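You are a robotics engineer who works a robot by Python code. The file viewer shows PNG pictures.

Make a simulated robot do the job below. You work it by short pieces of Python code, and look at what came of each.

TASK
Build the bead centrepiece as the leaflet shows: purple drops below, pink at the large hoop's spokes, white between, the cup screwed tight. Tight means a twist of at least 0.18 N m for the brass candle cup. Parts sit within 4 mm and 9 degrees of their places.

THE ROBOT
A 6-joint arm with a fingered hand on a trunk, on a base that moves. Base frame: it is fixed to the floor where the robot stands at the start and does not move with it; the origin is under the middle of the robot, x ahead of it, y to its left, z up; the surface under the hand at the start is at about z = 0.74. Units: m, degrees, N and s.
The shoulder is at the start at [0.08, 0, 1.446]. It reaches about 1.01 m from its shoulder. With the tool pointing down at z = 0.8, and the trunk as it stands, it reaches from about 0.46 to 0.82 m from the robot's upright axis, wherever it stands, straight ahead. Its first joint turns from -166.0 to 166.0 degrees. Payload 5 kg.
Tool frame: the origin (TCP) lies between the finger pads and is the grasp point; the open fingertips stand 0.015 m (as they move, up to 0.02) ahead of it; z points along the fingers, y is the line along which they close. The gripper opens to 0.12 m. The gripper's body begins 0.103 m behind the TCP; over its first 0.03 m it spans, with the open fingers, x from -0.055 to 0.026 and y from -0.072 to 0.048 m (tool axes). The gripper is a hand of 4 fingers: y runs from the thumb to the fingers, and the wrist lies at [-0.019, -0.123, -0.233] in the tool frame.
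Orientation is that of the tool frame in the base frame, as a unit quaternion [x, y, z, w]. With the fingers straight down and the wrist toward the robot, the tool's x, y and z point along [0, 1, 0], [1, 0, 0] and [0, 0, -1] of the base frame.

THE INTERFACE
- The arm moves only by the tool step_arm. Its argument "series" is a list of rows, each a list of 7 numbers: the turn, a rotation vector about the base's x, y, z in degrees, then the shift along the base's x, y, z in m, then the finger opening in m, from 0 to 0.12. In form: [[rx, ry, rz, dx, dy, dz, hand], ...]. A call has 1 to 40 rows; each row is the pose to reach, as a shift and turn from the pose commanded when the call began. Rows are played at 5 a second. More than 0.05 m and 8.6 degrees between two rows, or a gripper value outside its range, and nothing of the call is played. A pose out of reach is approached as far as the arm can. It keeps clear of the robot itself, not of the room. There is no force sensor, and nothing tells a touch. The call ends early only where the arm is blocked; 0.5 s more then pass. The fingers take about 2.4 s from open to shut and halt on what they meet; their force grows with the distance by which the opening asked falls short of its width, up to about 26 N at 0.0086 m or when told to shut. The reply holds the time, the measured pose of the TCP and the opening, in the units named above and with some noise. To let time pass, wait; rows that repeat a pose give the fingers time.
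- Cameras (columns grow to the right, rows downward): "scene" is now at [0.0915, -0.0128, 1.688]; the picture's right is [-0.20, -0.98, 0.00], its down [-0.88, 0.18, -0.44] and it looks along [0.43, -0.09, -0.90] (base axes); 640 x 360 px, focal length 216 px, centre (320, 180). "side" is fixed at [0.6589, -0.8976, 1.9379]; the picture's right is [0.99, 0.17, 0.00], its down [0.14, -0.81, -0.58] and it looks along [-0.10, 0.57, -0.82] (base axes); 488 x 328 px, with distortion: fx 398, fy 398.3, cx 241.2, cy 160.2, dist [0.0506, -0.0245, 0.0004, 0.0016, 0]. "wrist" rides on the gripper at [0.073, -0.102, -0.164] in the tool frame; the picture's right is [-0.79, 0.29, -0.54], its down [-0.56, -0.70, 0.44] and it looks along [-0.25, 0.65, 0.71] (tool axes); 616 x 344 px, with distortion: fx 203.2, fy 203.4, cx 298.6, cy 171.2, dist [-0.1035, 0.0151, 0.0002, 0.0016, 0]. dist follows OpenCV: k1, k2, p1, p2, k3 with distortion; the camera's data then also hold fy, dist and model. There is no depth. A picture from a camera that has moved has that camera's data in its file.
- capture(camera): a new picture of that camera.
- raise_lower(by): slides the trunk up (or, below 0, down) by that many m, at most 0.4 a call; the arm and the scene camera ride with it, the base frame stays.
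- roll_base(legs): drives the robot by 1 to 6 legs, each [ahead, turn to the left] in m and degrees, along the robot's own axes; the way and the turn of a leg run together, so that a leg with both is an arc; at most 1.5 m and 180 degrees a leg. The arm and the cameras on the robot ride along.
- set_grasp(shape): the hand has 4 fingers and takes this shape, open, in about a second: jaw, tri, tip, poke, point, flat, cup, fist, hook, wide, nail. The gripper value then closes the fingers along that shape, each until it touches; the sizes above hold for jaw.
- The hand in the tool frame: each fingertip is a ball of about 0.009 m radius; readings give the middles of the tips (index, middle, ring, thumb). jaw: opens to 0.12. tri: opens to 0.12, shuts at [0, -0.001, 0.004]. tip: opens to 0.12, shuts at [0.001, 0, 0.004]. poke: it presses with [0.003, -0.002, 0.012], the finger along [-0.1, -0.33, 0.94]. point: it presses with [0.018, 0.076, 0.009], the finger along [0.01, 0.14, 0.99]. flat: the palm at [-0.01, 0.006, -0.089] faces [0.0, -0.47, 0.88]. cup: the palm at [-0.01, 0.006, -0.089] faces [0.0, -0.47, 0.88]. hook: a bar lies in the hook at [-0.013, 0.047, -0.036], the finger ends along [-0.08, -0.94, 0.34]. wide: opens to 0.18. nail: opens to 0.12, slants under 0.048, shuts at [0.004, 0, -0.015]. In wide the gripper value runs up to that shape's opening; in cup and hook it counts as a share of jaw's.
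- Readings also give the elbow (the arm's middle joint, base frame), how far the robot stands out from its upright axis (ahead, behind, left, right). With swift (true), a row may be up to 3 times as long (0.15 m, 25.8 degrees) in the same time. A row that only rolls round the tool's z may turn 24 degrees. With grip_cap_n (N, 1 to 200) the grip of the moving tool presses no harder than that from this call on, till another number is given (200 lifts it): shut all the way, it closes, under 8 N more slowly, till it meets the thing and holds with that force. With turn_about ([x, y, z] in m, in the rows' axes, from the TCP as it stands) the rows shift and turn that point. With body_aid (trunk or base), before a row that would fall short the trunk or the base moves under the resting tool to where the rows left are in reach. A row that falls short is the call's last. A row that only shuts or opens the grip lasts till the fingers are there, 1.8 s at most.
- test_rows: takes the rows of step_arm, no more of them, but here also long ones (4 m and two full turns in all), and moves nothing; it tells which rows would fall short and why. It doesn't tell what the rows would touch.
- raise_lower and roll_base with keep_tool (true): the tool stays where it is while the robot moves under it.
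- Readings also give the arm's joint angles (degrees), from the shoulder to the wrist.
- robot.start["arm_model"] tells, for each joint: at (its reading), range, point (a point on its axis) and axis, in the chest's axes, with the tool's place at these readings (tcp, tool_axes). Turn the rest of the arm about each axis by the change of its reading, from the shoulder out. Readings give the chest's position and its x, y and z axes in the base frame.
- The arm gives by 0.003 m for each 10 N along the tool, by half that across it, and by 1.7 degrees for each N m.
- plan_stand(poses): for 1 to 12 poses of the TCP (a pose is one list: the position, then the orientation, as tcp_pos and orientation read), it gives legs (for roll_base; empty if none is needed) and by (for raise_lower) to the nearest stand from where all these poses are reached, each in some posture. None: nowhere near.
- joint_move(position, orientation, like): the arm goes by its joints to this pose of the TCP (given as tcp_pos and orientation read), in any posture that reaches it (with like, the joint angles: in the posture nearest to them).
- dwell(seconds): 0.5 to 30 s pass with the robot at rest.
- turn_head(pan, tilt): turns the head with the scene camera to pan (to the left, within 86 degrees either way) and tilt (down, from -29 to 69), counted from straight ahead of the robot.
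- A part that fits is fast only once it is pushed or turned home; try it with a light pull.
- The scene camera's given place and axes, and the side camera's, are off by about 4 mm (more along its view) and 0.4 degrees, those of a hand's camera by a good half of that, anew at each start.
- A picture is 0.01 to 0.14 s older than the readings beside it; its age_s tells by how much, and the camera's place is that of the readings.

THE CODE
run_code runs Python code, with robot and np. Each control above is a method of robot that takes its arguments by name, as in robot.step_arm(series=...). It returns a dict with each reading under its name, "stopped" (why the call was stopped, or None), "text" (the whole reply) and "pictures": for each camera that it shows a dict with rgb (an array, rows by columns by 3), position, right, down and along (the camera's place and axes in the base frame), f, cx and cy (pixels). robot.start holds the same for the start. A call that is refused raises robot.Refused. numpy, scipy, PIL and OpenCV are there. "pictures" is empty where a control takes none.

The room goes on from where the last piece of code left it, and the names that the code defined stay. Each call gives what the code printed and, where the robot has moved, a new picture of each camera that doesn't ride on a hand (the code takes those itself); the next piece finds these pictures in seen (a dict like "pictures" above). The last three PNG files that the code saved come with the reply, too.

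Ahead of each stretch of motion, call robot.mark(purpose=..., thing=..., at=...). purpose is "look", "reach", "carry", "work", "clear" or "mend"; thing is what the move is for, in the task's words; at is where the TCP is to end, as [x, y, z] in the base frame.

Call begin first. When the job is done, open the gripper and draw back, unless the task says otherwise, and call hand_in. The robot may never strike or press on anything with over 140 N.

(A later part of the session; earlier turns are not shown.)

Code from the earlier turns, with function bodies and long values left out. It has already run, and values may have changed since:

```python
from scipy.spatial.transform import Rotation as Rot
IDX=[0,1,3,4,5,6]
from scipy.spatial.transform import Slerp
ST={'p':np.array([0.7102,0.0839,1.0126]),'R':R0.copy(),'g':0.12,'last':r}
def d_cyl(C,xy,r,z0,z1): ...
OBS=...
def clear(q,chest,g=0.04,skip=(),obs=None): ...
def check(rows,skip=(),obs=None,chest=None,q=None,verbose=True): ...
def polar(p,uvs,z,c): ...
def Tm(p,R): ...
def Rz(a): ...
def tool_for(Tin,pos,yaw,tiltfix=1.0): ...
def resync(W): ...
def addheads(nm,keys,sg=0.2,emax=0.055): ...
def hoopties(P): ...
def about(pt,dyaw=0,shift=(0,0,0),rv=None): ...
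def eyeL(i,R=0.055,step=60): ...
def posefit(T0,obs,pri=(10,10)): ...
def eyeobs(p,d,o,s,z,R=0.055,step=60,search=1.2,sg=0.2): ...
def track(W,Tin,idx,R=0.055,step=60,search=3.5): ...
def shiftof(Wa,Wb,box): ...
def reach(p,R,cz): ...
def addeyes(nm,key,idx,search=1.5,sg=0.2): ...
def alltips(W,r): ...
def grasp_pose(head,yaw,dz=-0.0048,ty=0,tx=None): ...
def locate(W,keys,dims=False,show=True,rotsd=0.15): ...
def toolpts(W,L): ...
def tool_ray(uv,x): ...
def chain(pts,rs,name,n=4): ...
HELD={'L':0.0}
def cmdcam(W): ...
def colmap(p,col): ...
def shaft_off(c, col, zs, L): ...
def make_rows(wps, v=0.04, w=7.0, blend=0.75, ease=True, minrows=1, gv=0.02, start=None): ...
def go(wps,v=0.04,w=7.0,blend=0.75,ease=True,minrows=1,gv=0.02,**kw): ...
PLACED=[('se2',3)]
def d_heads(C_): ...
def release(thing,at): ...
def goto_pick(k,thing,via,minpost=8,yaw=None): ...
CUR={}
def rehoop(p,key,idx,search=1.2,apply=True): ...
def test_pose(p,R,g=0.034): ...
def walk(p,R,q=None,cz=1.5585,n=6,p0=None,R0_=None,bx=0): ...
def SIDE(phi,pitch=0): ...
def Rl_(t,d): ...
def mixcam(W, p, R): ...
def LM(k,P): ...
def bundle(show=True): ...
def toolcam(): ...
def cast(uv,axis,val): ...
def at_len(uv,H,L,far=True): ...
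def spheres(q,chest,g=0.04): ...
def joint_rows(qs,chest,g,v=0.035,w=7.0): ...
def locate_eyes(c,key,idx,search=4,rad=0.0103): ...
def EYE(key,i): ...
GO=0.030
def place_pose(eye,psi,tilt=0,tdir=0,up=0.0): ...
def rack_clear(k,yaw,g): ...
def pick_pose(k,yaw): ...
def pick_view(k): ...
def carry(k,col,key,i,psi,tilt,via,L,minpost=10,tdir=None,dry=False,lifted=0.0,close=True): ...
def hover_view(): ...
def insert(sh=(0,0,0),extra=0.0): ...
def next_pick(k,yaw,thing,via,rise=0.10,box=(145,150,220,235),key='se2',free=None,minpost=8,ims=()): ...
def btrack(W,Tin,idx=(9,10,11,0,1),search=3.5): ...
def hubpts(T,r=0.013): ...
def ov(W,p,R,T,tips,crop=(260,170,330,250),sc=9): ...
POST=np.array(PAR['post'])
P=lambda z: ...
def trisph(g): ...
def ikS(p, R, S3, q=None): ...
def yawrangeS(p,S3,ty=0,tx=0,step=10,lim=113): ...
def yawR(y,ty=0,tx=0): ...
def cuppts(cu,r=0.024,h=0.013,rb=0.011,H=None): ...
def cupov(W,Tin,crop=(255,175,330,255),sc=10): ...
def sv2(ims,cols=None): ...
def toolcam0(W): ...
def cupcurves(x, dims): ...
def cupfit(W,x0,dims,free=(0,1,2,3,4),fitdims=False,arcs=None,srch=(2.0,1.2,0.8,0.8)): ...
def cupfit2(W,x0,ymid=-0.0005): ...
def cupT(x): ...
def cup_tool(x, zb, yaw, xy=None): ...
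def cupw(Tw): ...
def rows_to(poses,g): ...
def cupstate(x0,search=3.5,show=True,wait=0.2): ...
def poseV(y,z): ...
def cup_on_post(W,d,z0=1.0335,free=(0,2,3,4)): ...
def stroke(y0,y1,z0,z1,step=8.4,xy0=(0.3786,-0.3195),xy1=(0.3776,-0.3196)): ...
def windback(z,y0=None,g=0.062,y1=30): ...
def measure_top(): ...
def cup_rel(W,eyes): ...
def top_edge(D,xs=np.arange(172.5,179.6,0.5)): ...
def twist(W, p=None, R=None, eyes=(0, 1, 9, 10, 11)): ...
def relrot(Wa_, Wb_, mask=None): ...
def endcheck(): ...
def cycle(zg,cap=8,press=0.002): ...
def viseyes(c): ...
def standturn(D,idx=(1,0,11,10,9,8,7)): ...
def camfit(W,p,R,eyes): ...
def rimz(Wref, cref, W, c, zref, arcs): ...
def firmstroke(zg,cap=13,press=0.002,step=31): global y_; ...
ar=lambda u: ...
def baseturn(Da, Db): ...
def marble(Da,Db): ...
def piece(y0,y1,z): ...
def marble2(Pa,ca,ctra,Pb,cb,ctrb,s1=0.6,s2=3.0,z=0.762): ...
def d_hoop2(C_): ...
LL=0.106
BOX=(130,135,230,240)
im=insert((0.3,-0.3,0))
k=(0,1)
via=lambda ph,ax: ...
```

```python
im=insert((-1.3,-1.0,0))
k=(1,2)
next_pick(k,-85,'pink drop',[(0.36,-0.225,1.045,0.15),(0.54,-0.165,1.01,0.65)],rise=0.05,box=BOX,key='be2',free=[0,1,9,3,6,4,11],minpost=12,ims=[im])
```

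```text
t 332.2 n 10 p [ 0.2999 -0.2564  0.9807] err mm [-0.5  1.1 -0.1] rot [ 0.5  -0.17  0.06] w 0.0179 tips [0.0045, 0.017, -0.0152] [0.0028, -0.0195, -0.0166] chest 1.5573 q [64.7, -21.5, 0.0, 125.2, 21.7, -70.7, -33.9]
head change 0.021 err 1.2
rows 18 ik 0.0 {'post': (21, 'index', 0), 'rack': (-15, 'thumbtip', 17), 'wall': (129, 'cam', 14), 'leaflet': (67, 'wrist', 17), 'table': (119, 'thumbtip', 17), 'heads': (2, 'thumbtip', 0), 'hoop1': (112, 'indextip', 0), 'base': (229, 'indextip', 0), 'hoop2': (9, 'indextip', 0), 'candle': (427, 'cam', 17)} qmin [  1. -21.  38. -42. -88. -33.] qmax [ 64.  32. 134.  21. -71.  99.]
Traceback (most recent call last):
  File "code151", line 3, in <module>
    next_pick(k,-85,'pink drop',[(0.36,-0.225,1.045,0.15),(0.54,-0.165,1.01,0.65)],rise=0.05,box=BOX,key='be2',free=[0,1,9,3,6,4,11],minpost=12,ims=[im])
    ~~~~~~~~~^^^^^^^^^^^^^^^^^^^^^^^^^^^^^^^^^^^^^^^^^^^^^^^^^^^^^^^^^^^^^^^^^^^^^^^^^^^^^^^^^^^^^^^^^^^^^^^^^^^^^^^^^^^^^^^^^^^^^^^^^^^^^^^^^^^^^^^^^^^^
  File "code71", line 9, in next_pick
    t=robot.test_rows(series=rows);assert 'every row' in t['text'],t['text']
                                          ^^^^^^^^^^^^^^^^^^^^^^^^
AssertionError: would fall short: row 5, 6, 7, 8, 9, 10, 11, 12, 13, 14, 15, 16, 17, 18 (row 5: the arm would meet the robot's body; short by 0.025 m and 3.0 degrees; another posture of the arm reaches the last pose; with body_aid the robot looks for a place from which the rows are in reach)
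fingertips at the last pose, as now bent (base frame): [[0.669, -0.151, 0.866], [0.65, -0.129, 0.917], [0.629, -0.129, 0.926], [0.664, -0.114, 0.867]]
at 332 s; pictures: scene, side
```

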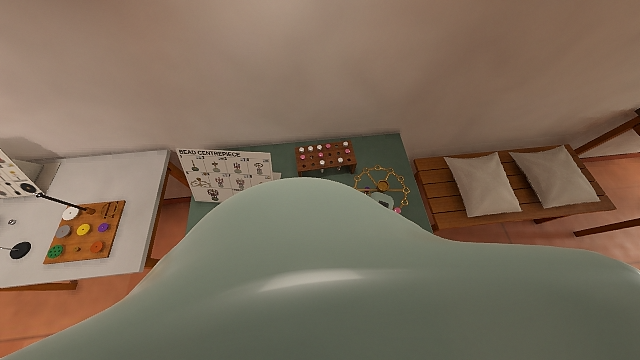

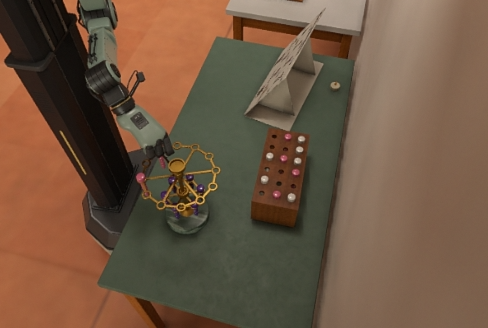

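```python
def test_pick(k,yaw,via,rise):
    p_=ST['p'].copy();R_=ST['R'].copy();ax=CUR['ax'];pg,Rg=pick_pose(k,yaw);L0=HELD['L'];HELD['L']=0
    sl=Slerp([0,1],Rot.from_matrix([R_,Rg]))
    wps=[(p_+ax*0.025,R_,GO,0.018),(p_+ax*rise,R_,GO)]+[(np.array(v[:3]),sl(v[3]).as_matrix(),GO) for v in via]+[(pg+[0,0,0.06],Rg,GO),(pg+[0,0,0.022],Rg,GO,0.022),(pg,Rg,GO,0.011)]
    rows=make_rows(wps,blend=1.0,start=GO);e,b=check(rows);HELD['L']=L0
    t=robot.test_rows(series=rows)['text'];print(t[:160]);return 'every row' in t and b['post'][0]>=12 and e<1
for v in ([(0.37,-0.255,1.055,0.1),(0.54,-0.19,1.02,0.65)],[(0.36,-0.27,1.06,0.2),(0.54,-0.20,1.02,0.7)]):
    if test_pick(k,-85,v,0.055): break
else: raise SystemExit
next_pick(k,-85,'pink drop',v,rise=0.055,box=BOX,key='be2',free=[0,1,9,3,6,4,11],minpost=12,ims=[im])
```

```text
rows 19 ik 0.0 {'post': (21, 'index', 0), 'rack': (-15, 'thumbtip', 18), 'wall': (129, 'cam', 14), 'leaflet': (67, 'wrist', 18), 'table': (119, 'thumbtip', 18), 'heads': (2, 'thumbtip', 0), 'hoop1': (111, 'indextip', 0), 'base': (229, 'indextip', 0), 'hoop2': (8, 'indextip', 0), 'candle': (427, 'cam', 18)} qmin [  1. -21.  38. -42. -87. -33.] qmax [ 64.  32. 133.  21. -71.  99.]
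every row is in reach
fingertips at the last pose, as now bent (base frame): [[0.669, -0.151, 0.866], [0.65, -0.129, 0.917], [0.629, -0.129, 0.926], [0.664, -0.
rows 19 ik 0.0 {'post': (21, 'index', 0), 'rack': (-15, 'thumbtip', 18), 'wall': (129, 'cam', 14), 'leaflet': (67, 'wrist', 18), 'table': (119, 'thumbtip', 18), 'heads': (2, 'thumbtip', 0), 'hoop1': (111, 'indextip', 0), 'base': (229, 'indextip', 0), 'hoop2': (8, 'indextip', 0), 'candle': (427, 'cam', 18)} qmin [  1. -21.  38. -42. -87. -33.] qmax [ 64.  32. 133.  21. -71.  99.]
t 338.0 n 19 p [ 0.6637 -0.1348  0.8522] err mm [-0.2  1.1  0.5] rot [-0.13 -0.24  0.16] w 0.03 tips [0.0043, 0.025, -0.0153] [0.0018, -0.0248, -0.0174] chest 1.5569 q [0.5, 31.3, 0.0, 39.0, -41.9, -71.3, 98.7]
n 4 true-cam [ 0.2  -0.05  0.05  0.02  0.03  0.1 ] rms 0.25
hoop moved [0.06 0.06 0.01] res [-0.   -0.   -0.07  0.01  0.04  0.08 -0.04 -0.14  0.15 -0.01 -0.01 -0.03 -0.04  0.05]
at 338 s; pictures: scene, side, q79.png
```

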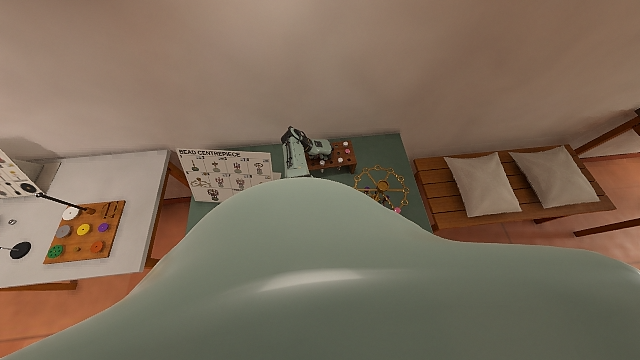

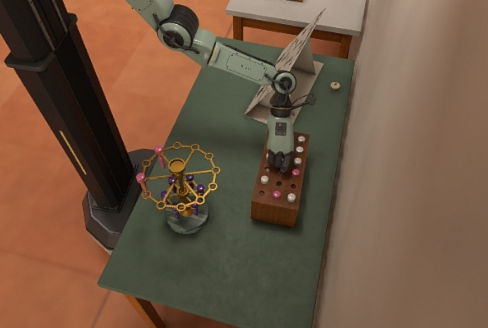

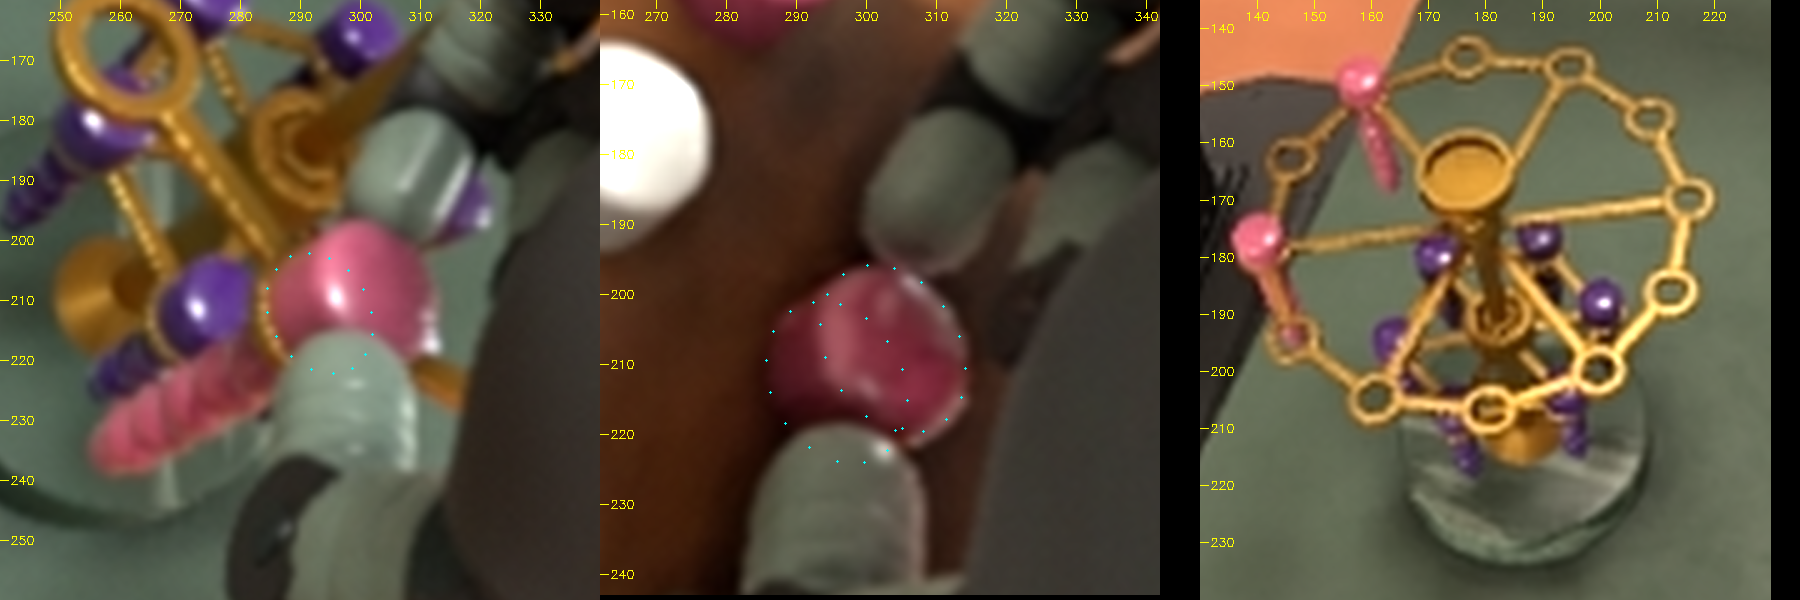

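```python
via=lambda ph,ax:[(0.59,-0.21,1.055,0.25),(0.49,-0.32,1.093,0.6),(ph[0]+0.013,ph[1]+0.011,ph[2]+0.009,1.0)]
carry(k,'pink','be2',9,-75,0,via,LL,minpost=18)
```

```text
rows 19 ik 0.0 {'post': (36, 'drop', 15), 'rack': (-71, 'drop', 0), 'wall': (129, 'cam', 0), 'leaflet': (70, 'wrist', 0), 'table': (33, 'drop', 0), 'heads': (87, 'drop', 18), 'hoop1': (124, 'drop', 18), 'base': (239, 'drop', 18), 'hoop2': (18, 'drop', 18), 'candle': (430, 'cam', 0)} qmin [  1.   5.  40. -42. -98.  17.] qmax [ 54.  31. 120. -13. -72.  98.]
grip 0.0206
t 342.9 n 19 p [ 0.3557 -0.4282  1.0818] err mm [ 0.3  0.3 -2.5] rot [ 0.32 -0.09  0.06] w 0.0173 tips [0.0049, 0.0165, -0.0142] [0.0029, -0.0199, -0.0165] chest 1.5574 q [54.2, 4.8, 0.0, 118.7, -12.8, -86.2, 17.2]
[[0.3, 15.2], [0.4, 15.5], [0.3, 15.7], [0.2, 10.6]] [-0.95  0.32 -0.  ] 3.3
[[2.9, 18.6], [3.5, 17.3], [3.2, 14.6], [0.5, 7.2]] [0.84 0.54 0.  ] -9.2
at 343 s; pictures: scene, side, q80.png
```

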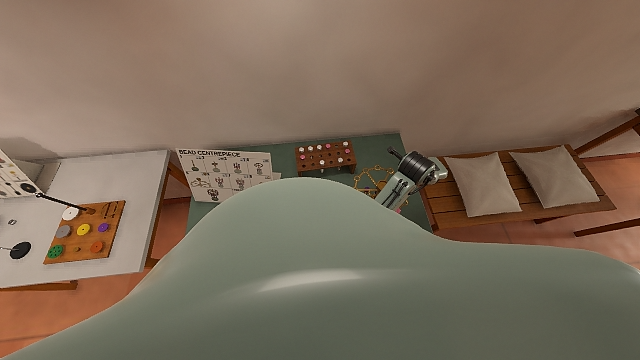

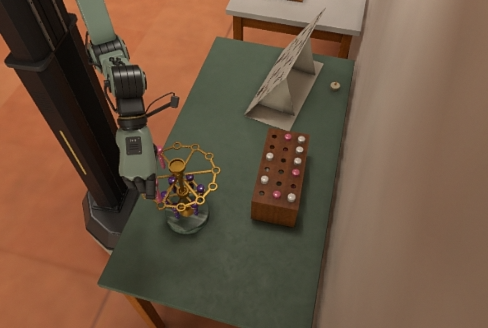

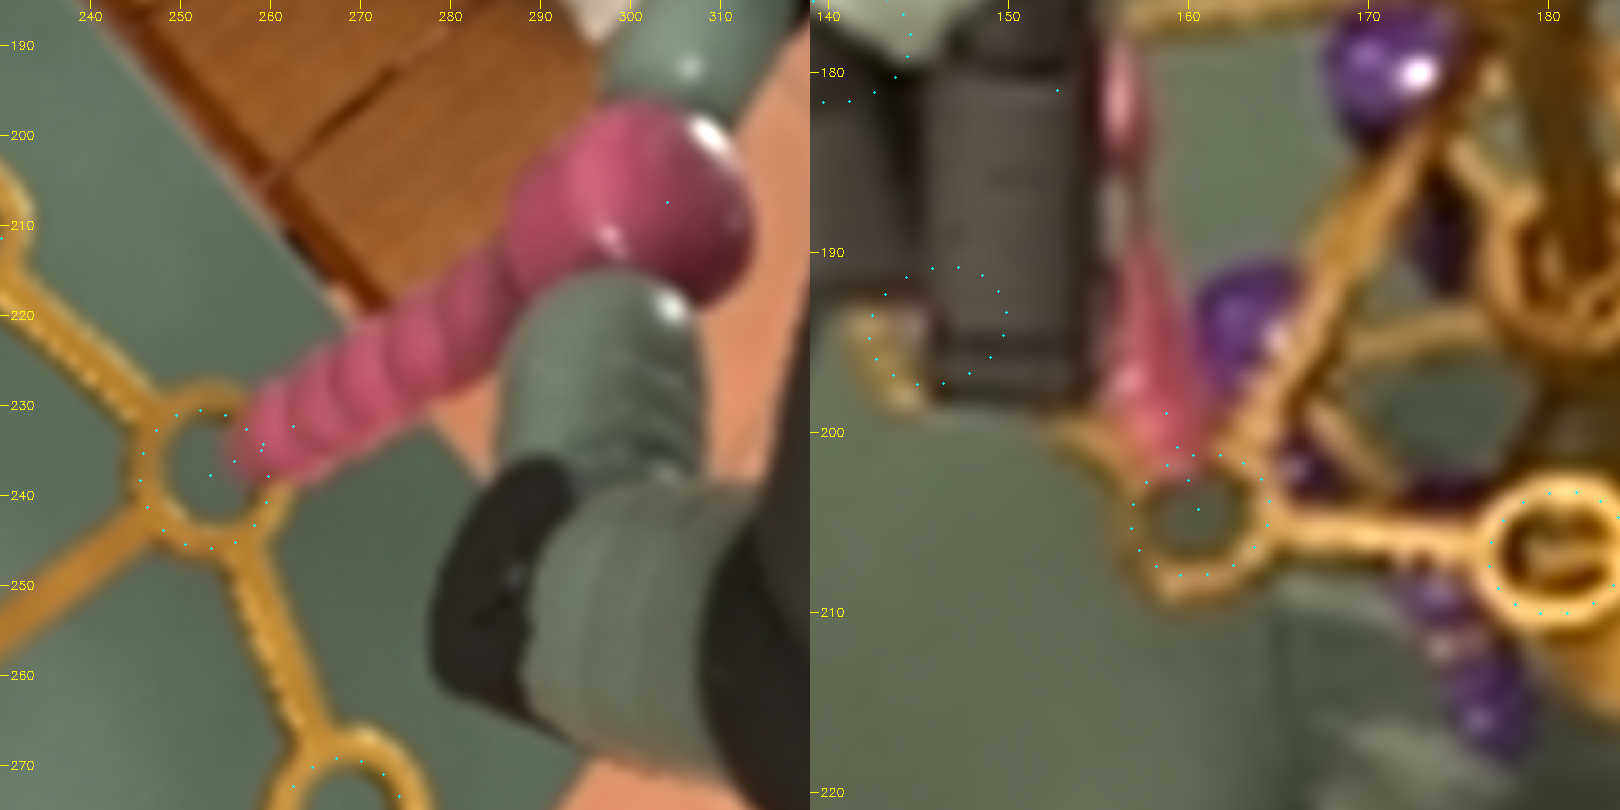

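```python
im=insert((0,0,0))
k=(2,3);v=[(0.425,-0.39,1.045,0.2),(0.61,-0.255,1.0,0.7)]
assert test_pick(k,-30,v,0.05)
next_pick(k,-30,'pink drop',v,rise=0.05,box=BOX,key='be2',free=[0,1,3,6,4,11],minpost=12,ims=[im])
```

```text
t 345.1 n 10 p [ 0.3545 -0.4282  0.9807] err mm [-0.9  0.3 -0.1] rot [ 0.2  -0.11 -0.05] w 0.0165 tips [0.0042, 0.0154, -0.0138] [0.0029, -0.021, -0.0159] chest 1.5574 q [54.1, 0.1, 0.0, 106.0, -13.9, -69.2, 21.5]
head change 0.024 err 0.9
rows 19 ik 0.0 {'post': (21, 'thumb', 3), 'rack': (-15, 'thumbtip', 18), 'wall': (87, 'index', 15), 'leaflet': (134, 'cam', 17), 'table': (119, 'thumbtip', 18), 'heads': (1, 'thumbtip', 0), 'hoop1': (112, 'thumbtip', 0), 'base': (229, 'thumbtip', 0), 'hoop2': (10, 'thumbtip', 0), 'candle': (491, 'cam', 18)} qmin [ 15.   0.  50. -16. -79.  19.] qmax [ 54.  25. 113. -13. -38.  24.]
every row is in reach
fingertips at the last pose, as now bent (base frame): [[0.726, -0.189, 0.865], [0.699, -0.191, 0.917], [0.686, -0.209, 0.926], [0.693, -0
rows 19 ik 0.0 {'post': (21, 'thumb', 3), 'rack': (-15, 'thumbtip', 18), 'wall': (87, 'index', 15), 'leaflet': (134, 'cam', 17), 'table': (119, 'thumbtip', 18), 'heads': (1, 'thumbtip', 0), 'hoop1': (112, 'thumbtip', 0), 'base': (229, 'thumbtip', 0), 'hoop2': (10, 'thumbtip', 0), 'candle': (491, 'cam', 18)} qmin [ 15.   0.  50. -16. -79.  19.] qmax [ 54.  25. 113. -13. -38.  24.]
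t 350.9 n 19 p [ 0.7098 -0.1845  0.8526] err mm [-1.4  0.8  0.9] rot [ 0.14 -0.05  0.42] w 0.0313 tips [0.0026, 0.025, -0.0148] [0.0032, -0.025, -0.017] chest 1.5577 q [15.0, 24.5, 0.0, 50.8, -14.9, -37.7, 23.3]
n 4 true-cam [-0.99  0.98  1.21  0.01 -0.02  0.15] rms 0.12
hoop moved [ 0.05 -0.07  0.01] res [ 0.02 -0.   -0.06 -0.02 -0.05 -0.11  0.14  0.    0.01  0.06 -0.03  0.05]
at 351 s; pictures: scene, side, q81.png
```

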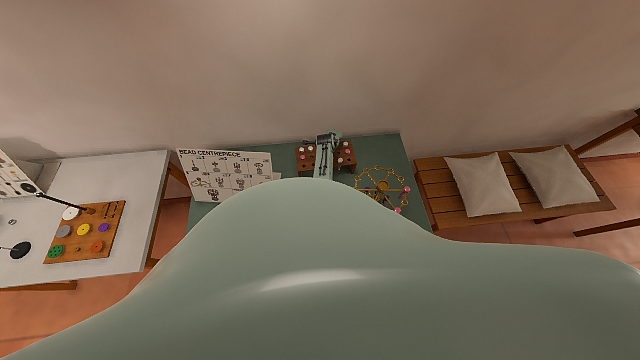

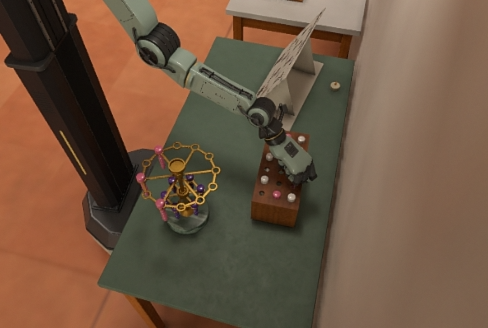

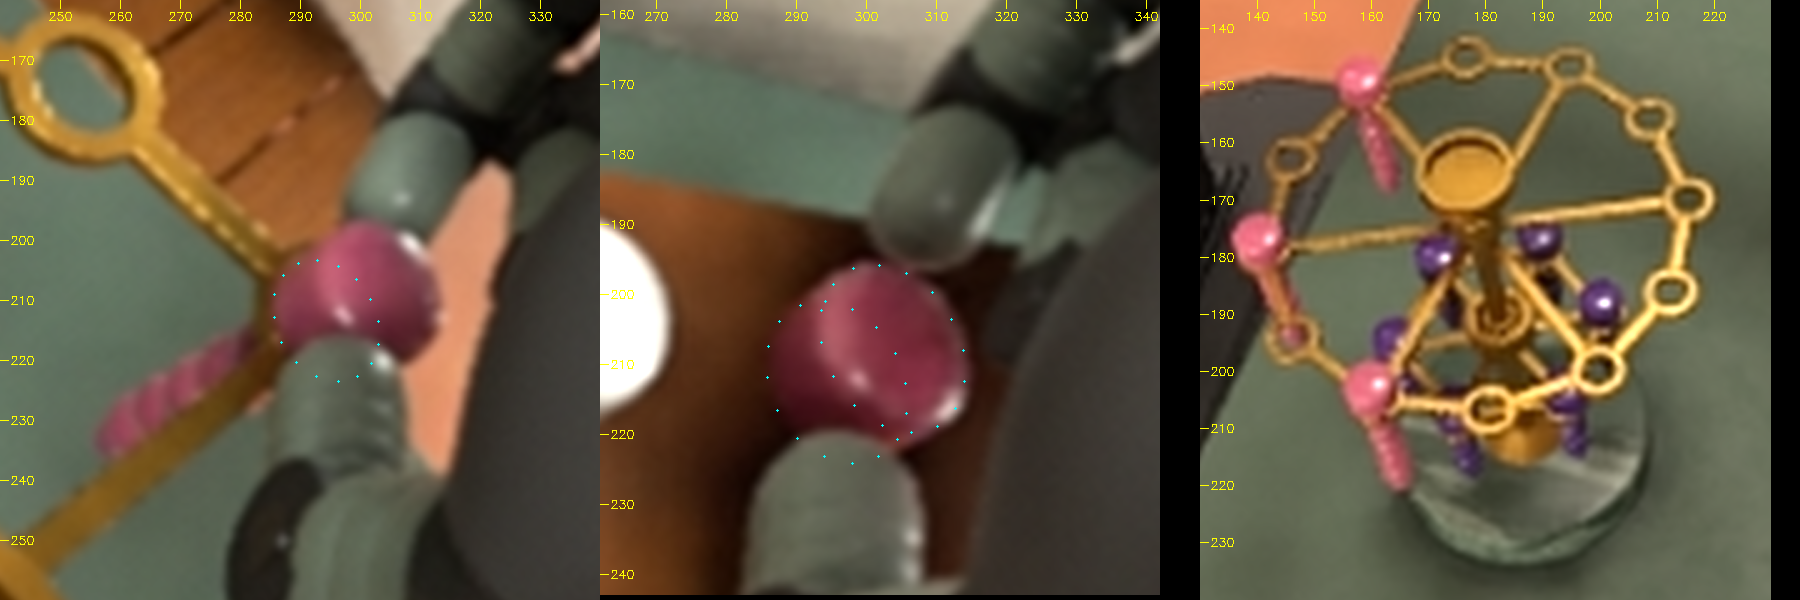

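```python
via=lambda ph,ax:[(0.63,-0.192,1.045,0.25),(0.52,-0.205,1.09,0.6),(ph[0]+0.017,ph[1]+0.002,ph[2]+0.009,1.0)]
carry(k,'pink','be2',3,-35,0,via,LL,minpost=18)
```

```text
rows 17 ik 0.0 {'post': (75, 'drop', 16), 'rack': (-31, 'drop', 0), 'wall': (89, 'index', 0), 'leaflet': (134, 'cam', 0), 'table': (33, 'drop', 0), 'heads': (87, 'drop', 16), 'hoop1': (124, 'drop', 16), 'base': (239, 'drop', 16), 'hoop2': (18, 'drop', 16), 'candle': (493, 'cam', 0)} qmin [ 15. -11.  51. -15. -87.  -3.] qmax [ 39.  25. 136.   3. -38.  24.]
grip 0.0209
t 355.6 n 17 p [ 0.4008 -0.2237  1.0828] err mm [-0.6  0.3 -1.5] rot [ 0.14 -0.43  0.19] w 0.0181 tips [0.0038, 0.0173, -0.0148] [0.0029, -0.0202, -0.0169] chest 1.5574 q [39.6, -11.9, 0.0, 136.0, 3.4, -84.5, -3.9]
[[0.3, 16.4], [-0.2, 13.8], [-0.3, 11.8], [-0.0, 8.6]] [-0.93 -0.37 -0.  ] 2.4
[[0.2, 15.6], [0.4, 14.8], [0.6, 13.5], [0.5, 9.4]] [0.94 0.35 0.  ] -8.2
at 356 s; pictures: scene, side, q82.png
```

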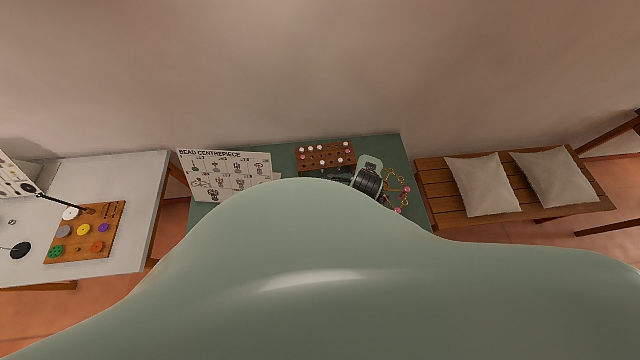

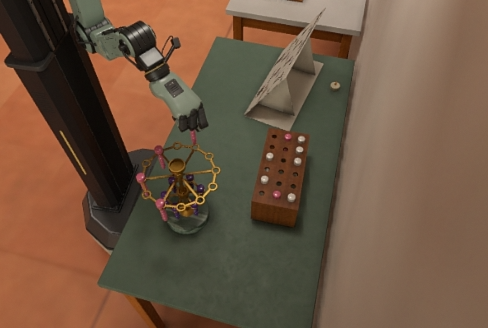

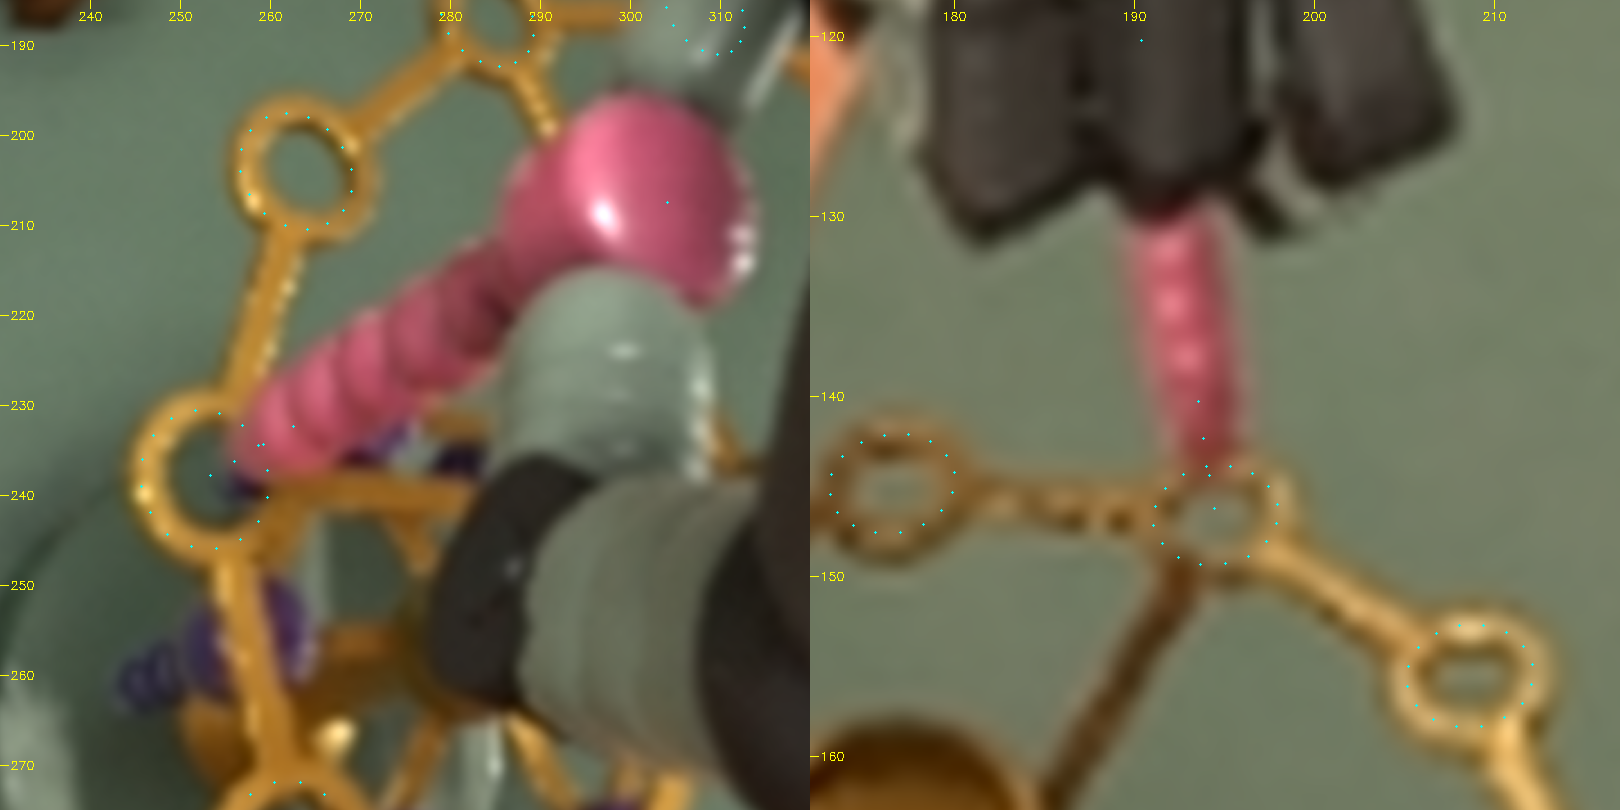

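```python
im=insert((0,-0.3,0))
k=(1,5);v=[(0.455,-0.232,1.03,0.2),(0.59,-0.262,0.985,0.75)]
print(rack_clear(k,-82,GO))
assert test_pick(k,-82,v,0.042)
next_pick(k,-82,'pink drop',v,rise=0.042,box=BOX,key='be2',free=[0,1,6,4,11,8],minpost=12,ims=[im])
```

```text
t 358.0 n 10 p [ 0.4005 -0.224   0.9782] err mm [-0.9  0.3 -2.6] rot [ 0.19 -0.28  0.19] w 0.0181 tips [0.0038, 0.0173, -0.0148] [0.0029, -0.0202, -0.0169] chest 1.5574 q [39.5, -16.7, 0.0, 121.6, 3.6, -65.4, -5.0]
head change 0.017 err 2.7
(np.float64(13.9), 'thumb')
rows 15 ik 0.0 {'post': (18, 'curl', 0), 'rack': (-15, 'thumbtip', 14), 'wall': (129, 'cam', 10), 'leaflet': (196, 'wrist', 14), 'table': (119, 'thumbtip', 14), 'heads': (1, 'thumbtip', 0), 'hoop1': (114, 'indextip', 0), 'base': (202, 'curl', 14), 'hoop2': (9, 'indextip', 0), 'candle': (540, 'cam', 14)} qmin [ 15. -16.  35. -43. -78.  -4.] qmax [ 39.  33. 127.   3. -59.  87.]
every row is in reach
fingertips at the last pose, as now bent (base frame): [[0.663, -0.289, 0.866], [0.645, -0.269, 0.917], [0.622, -0.268, 0.926], [0.657, -0
rows 15 ik 0.0 {'post': (18, 'curl', 0), 'rack': (-15, 'thumbtip', 14), 'wall': (129, 'cam', 10), 'leaflet': (196, 'wrist', 14), 'table': (119, 'thumbtip', 14), 'heads': (1, 'thumbtip', 0), 'hoop1': (114, 'indextip', 0), 'base': (202, 'curl', 14), 'hoop2': (9, 'indextip', 0), 'candle': (540, 'cam', 14)} qmin [ 15. -16.  35. -43. -78.  -4.] qmax [ 39.  33. 127.   3. -59.  87.]
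t 362.9 n 15 p [ 0.6586 -0.2724  0.851 ] err mm [ 0.9  1.6 -0.7] rot [ 0.11 -0.27  0.27] w 0.0304 tips [0.0037, 0.0244, -0.016] [0.0029, -0.0248, -0.0172] chest 1.5575 q [15.0, 32.8, 0.0, 36.4, -42.6, -59.2, 86.2]
n 1 true-cam [ 0.11  0.31 -0.27  0.   -0.    0.  ] rms 0.0
hoop moved [ 0.05  0.03 -0.  ] res [ 0.02 -0.   -0.03 -0.03  0.14  0.07 -0.07  0.05  0.04  0.05 -0.08 -0.15]
at 363 s; pictures: scene, side, q83.png
```

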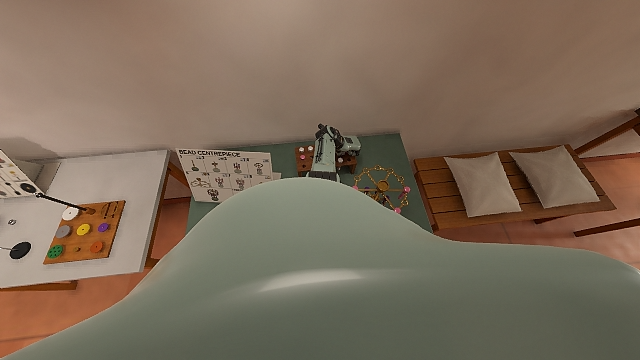

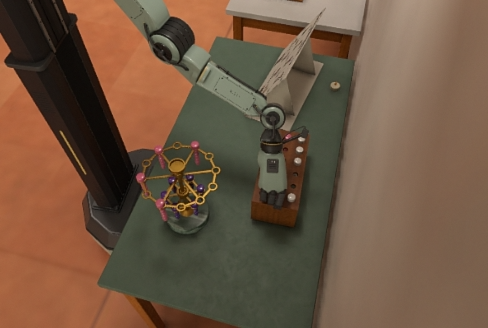

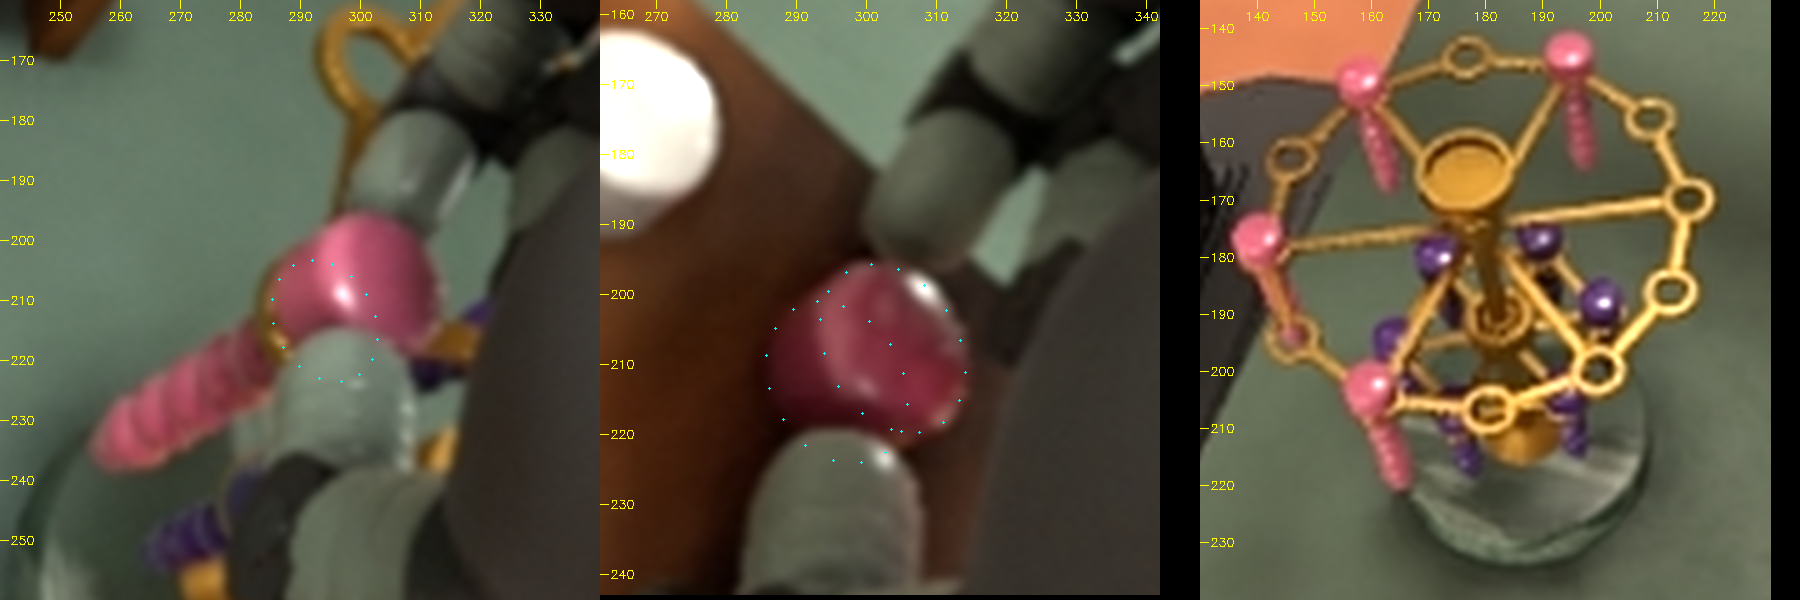

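```python
via=lambda ph,ax:[(0.60,-0.305,1.05,0.3),(0.53,-0.35,1.09,0.7),(ph[0]+0.014,ph[1]+0.008,ph[2]+0.009,1.0)]
carry(k,'pink','be2',11,-62,0,via,LL,minpost=18)
```

```text
rows 15 ik 0.0 {'post': (75, 'drop', 14), 'rack': (-38, 'drop', 0), 'wall': (129, 'cam', 0), 'leaflet': (197, 'wrist', 0), 'table': (33, 'drop', 0), 'heads': (87, 'drop', 14), 'hoop1': (124, 'drop', 14), 'base': (205, 'curl', 0), 'hoop2': (18, 'drop', 14), 'candle': (542, 'cam', 0)} qmin [ 15.   9.  37. -43. -88.  15.] qmax [ 44.  33. 113. -11. -60.  86.]
grip 0.0205
t 367.0 n 15 p [ 0.4555 -0.3948  1.0843] err mm [-0.5  1.6  0. ] rot [ 0.12 -0.41  0.03] w 0.0173 tips [0.0046, 0.0171, -0.0144] [0.0032, -0.0208, -0.0168] chest 1.5574 q [44.3, 9.2, 0.0, 113.1, -10.8, -84.1, 15.1]
[[-0.3, 15.3], [-0.4, 15.5], [-0.7, 14.8], [-0.7, 9.9]] [-1.   0.1 -0. ] 0.5
[[2.3, 12.4], [2.0, 11.4], [1.8, 9.6], [1.1, 6.4]] [0.93 0.37 0.  ] 6.3
at 367 s; pictures: scene, side, q84.png
```

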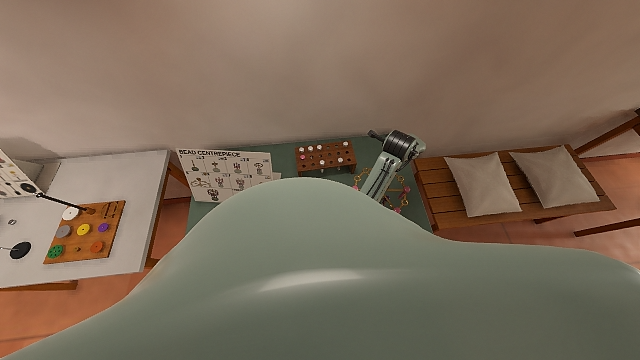

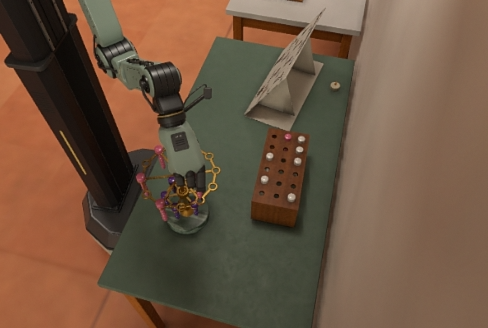

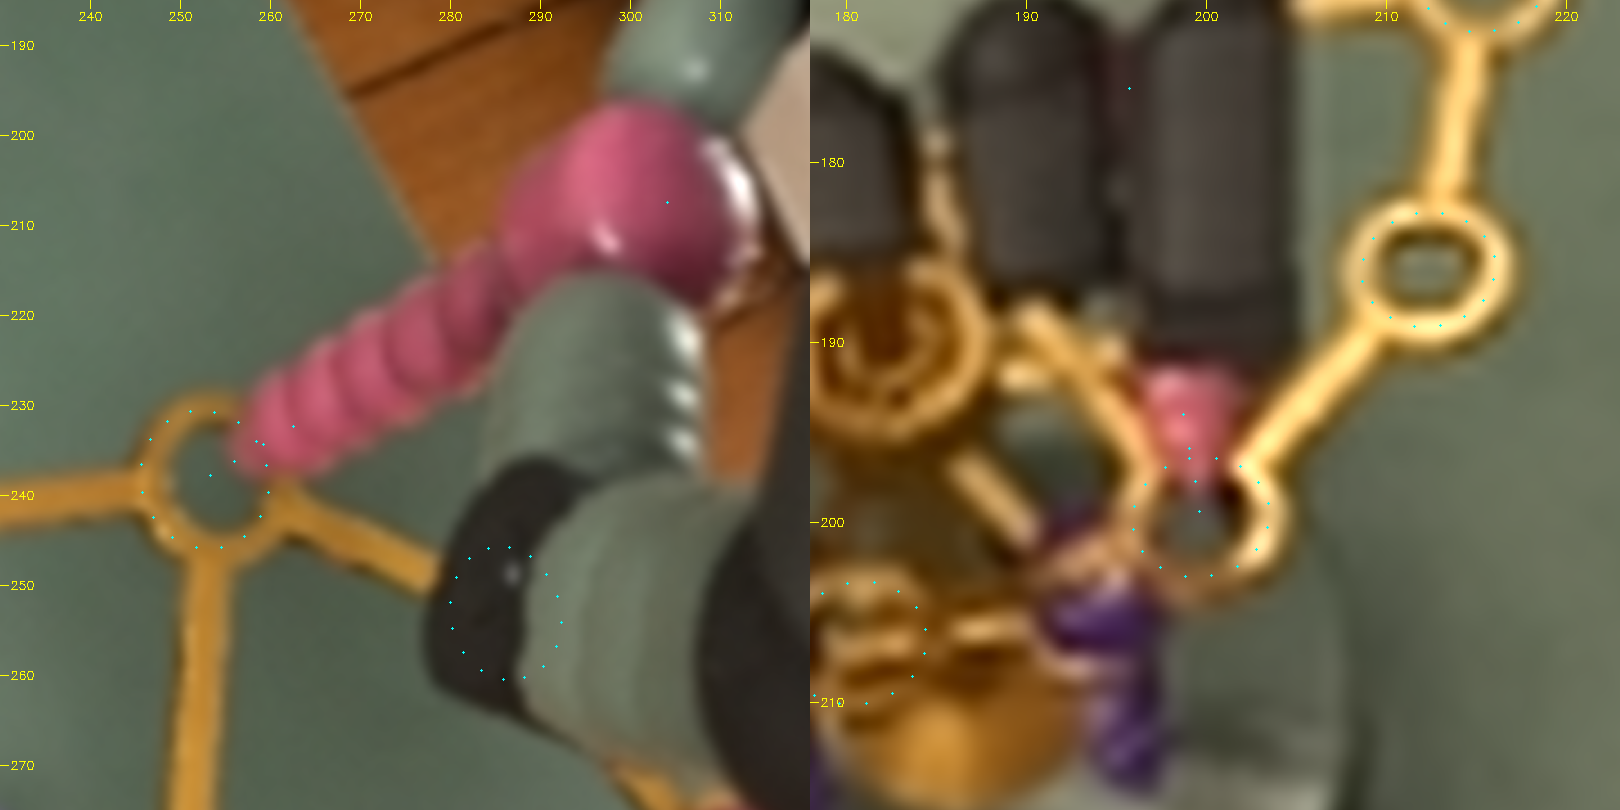

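```python
im=insert((-1.0,0,0))
k=(1,0);v=[(0.505,-0.34,1.035,0.18),(0.62,-0.14,0.99,0.75)]
print([(y,rack_clear(k,y,GO)) for y in (30,34,38,42,46)])
assert test_pick(k,38,v,0.045)
next_pick(k,38,'pink drop',v,rise=0.045,box=BOX,key='be2',free=[0,1,6,4,8,2],minpost=12,ims=[im])
```

```text
t 369.2 n 10 p [ 0.4542 -0.3956  0.9792] err mm [-0.8  0.8 -1.6] rot [ 0.29 -0.14 -0.2 ] w 0.0173 tips [0.0046, 0.0171, -0.0144] [0.0032, -0.0208, -0.0168] chest 1.5574 q [44.5, 4.8, 0.0, 100.3, -11.7, -67.3, 18.5]
head change 0.016 err 2.0
[(30, (np.float64(5.7), 'indextip')), (34, (np.float64(6.6), 'curl')), (38, (np.float64(6.7), 'curl')), (42, (np.float64(7.1), 'curl')), (46, (np.float64(7.8), 'curl'))]
rows 22 ik 0.0 {'post': (20, 'thumb', 0), 'rack': (-15, 'thumbtip', 21), 'wall': (136, 'curl', 18), 'leaflet': (104, 'index', 17), 'table': (119, 'thumbtip', 21), 'heads': (2, 'thumbtip', 0), 'hoop1': (111, 'thumbtip', 0), 'base': (229, 'thumbtip', 0), 'hoop2': (9, 'thumbtip', 0), 'candle': (375, 'index', 21)} qmin [ 15.   5.  52. -12. -75. -70.] qmax [ 44.  24. 108.  38. -56.  18.]
every row is in reach
fingertips at the last pose, as now bent (base frame): [[0.684, -0.028, 0.865], [0.676, -0.054, 0.918], [0.687, -0.074, 0.926], [0.655, -0
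rows 22 ik 0.0 {'post': (20, 'thumb', 0), 'rack': (-15, 'thumbtip', 21), 'wall': (136, 'curl', 18), 'leaflet': (104, 'index', 17), 'table': (119, 'thumbtip', 21), 'heads': (2, 'thumbtip', 0), 'hoop1': (111, 'thumbtip', 0), 'base': (229, 'thumbtip', 0), 'hoop2': (9, 'thumbtip', 0), 'candle': (375, 'index', 21)} qmin [ 15.   5.  52. -12. -75. -70.] qmax [ 44.  24. 108.  38. -56.  18.]
t 375.6 n 22 p [ 0.6738 -0.0428  0.8505] err mm [-1.  -0.4 -1.2] rot [0.01 0.19 0.05] w 0.0306 tips [0.0038, 0.0241, -0.0153] [0.0033, -0.0249, -0.0164] chest 1.5574 q [15.4, 24.0, 0.0, 51.6, 37.9, -56.2, -69.6]
hoop moved [ 0.05 -0.14  0.01] res [ 0.03  0.04 -0.04  0.01  0.11  0.12 -0.08  0.12 -0.07 -0.23  0.05 -0.15]
at 376 s; pictures: scene, side, q85.png
```

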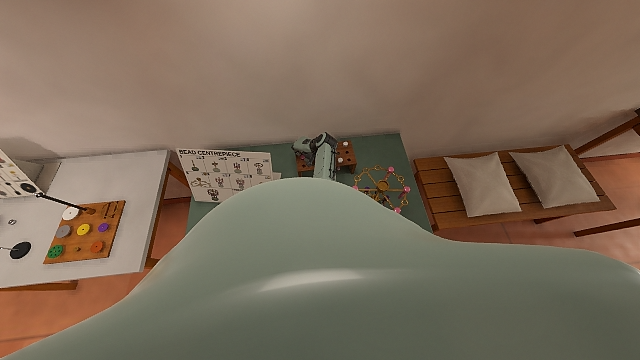

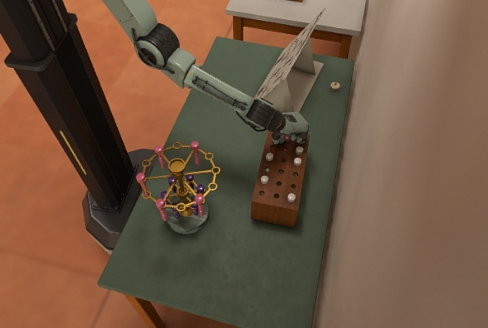

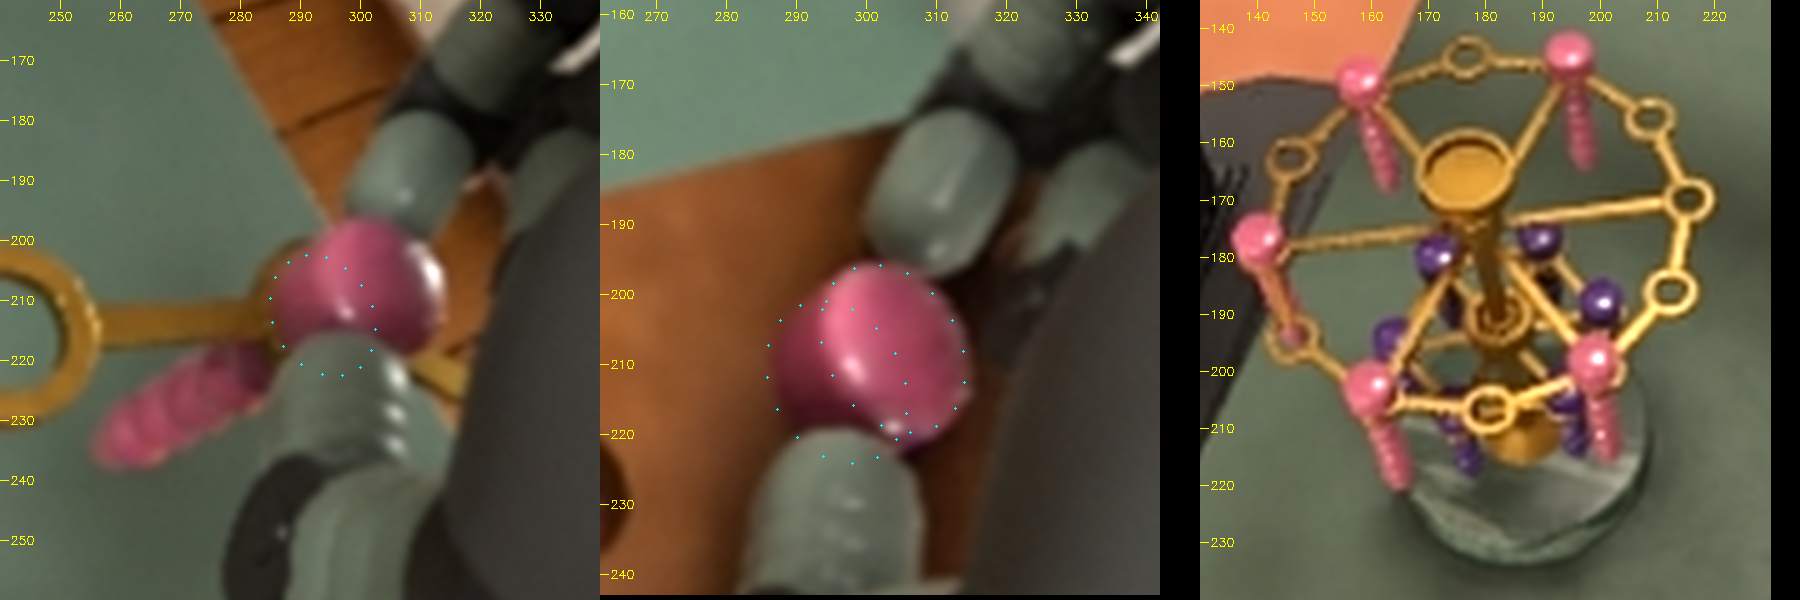

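```python
via=lambda ph,ax:[(0.62,-0.11,1.05,0.3),(0.55,-0.2,1.09,0.7),(ph[0]+0.010,ph[1]+0.013,ph[2]+0.009,1.0)]
carry(k,'pink','be2',1,-5,0,via,LL,minpost=18)
sav=list(PLACED);L0=HELD['L'];HELD['L']=0
for i in (0,2,4,6,8,10):
    PLACED[:]=sav+[('be2',1)];out=[]
    for psi in range(-110,31,10):
        p_,R_,_=place_pose(EYE('be2',i),psi);q,e,ch=ikS(p_,R_,(0.083,0,1.557));cl=clear(q,ch,GO,obs={k_:OBS[k_] for k_ in ('heads','post')})
        q2,e2,_=ikS(p_+[0,0,0.112],R_,(0.083,0,1.557),q)
        out.append('%d:%d/%d%s'%(psi,cl['heads'][0],cl['post'][0],'X' if max(e,e2)>1 or q2[3]>145 or q2[5]<-112 else ''))
        if psi==-40: info=(q[IDX].round().tolist(),q2[IDX].round().tolist())
    print(i,EYE('be2',i).round(3),' '.join(out),info)
PLACED[:]=sav;HELD['L']=L0
```

```text
rows 17 ik 0.0 {'post': (75, 'drop', 16), 'rack': (-40, 'drop', 0), 'wall': (136, 'curl', 0), 'leaflet': (102, 'index', 3), 'table': (33, 'drop', 0), 'heads': (87, 'drop', 15), 'hoop1': (124, 'drop', 16), 'base': (239, 'drop', 16), 'hoop2': (18, 'drop', 16), 'candle': (378, 'index', 0)} qmin [ 15.   8.  53.  25. -92. -69.] qmax [ 48.  24. 116.  38. -57. -33.]
grip 0.0196
t 380.8 n 17 p [ 0.4799 -0.2941  1.0812] err mm [-1.6 -0.4 -3.1] rot [0.27 0.06 0.06] w 0.018 tips [0.0047, 0.0165, -0.0142] [0.0033, -0.0199, -0.0169] chest 1.5574 q [48.6, 8.1, 0.0, 114.5, 26.2, -91.7, -35.5]
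[[-0.1, 15.2], [-0.0, 15.5], [-0.2, 15.1], [-0.1, 9.7]] [-0.62 -0.78 -0.  ] 0.7
[[1.5, 11.6], [1.2, 12.0], [0.7, 12.1], [-0.2, 8.2]] [0.96 0.28 0.  ] -6.6
0 [ 0.482 -0.345  0.985] -110:-4/24 -100:-8/31 -90:-8/34 -80:-8/37 -70:-6/41 -60:2/44 -50:10/35 -40:11/26 -30:13/20 -20:15/15 -10:17/14 0:19/16 10:22/21 20:15/28 30:7/37 ([44.0, 3.0, 103.0, 3.0, -66.0, -5.0], [44.0, 8.0, 116.0, 3.0, -85.0, -4.0])
2 [ 0.45  -0.245  0.985] -110:15/29X -100:13/26X -90:6/21 -80:0/17 -70:-4/16 -60:-5/19 -50:-4/24 -40:-8/31 -30:-8/34 -20:-8/37 -10:-6/41 0:2/43 10:10/34 20:11/26 30:13/19 ([35.0, -9.0, 116.0, -3.0, -67.0, 5.0], [35.0, -4.0, 130.0, -3.0, -87.0, 4.0])
4 [ 0.347 -0.223  0.985] -110:9/29X -100:10/23X -90:10/18 -80:10/16 -70:11/17 -60:13/22 -50:15/29 -40:13/26 -30:6/20 -20:0/16 -10:-4/16 0:-5/18 10:-4/24 20:-8/31X 30:-8/33X ([46.0, -23.0, 126.0, 4.0, -64.0, -7.0], [46.0, -17.0, 142.0, 4.0, -86.0, -5.0])
6 [ 0.277 -0.301  0.985] -110:-8/71 -100:-6/66 -90:-5/60 -80:-4/53 -70:0/45 -60:7/38 -50:9/29 -40:10/22 -30:10/18 -20:10/16 -10:11/17 0:13/21 10:15/28X 20:13/25X 30:6/20X ([71.0, -18.0, 123.0, 20.0, -71.0, -32.0], [71.0, -12.0, 139.0, 19.0, -91.0, -25.0])
8 [ 0.31  -0.401  0.985] -110:22/20 -100:15/27 -90:7/36 -80:-1/45 -70:-8/55 -60:-8/63 -50:-8/71 -40:-6/66 -30:-5/60 -20:-4/53 -10:0/46 0:7/38 10:9/30X 20:10/23X 30:10/18X ([71.0, -3.0, 110.0, 20.0, -73.0, -32.0], [71.0, 2.0, 124.0, 19.0, -91.0, -25.0])
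10 [ 0.412 -0.423  0.985] -110:10/35 -100:11/26 -90:13/19 -80:15/15 -70:17/14 -60:19/15 -50:22/20 -40:15/28 -30:7/36 -20:-1/46 -10:-8/55 0:-8/64 10:-8/71 20:-6/66 30:-5/60 ([59.0, 6.0, 100.0, 13.0, -68.0, -20.0], [59.0, 10.0, 113.0, 12.0, -86.0, -16.0])
at 381 s; pictures: scene, side, q86.png
```

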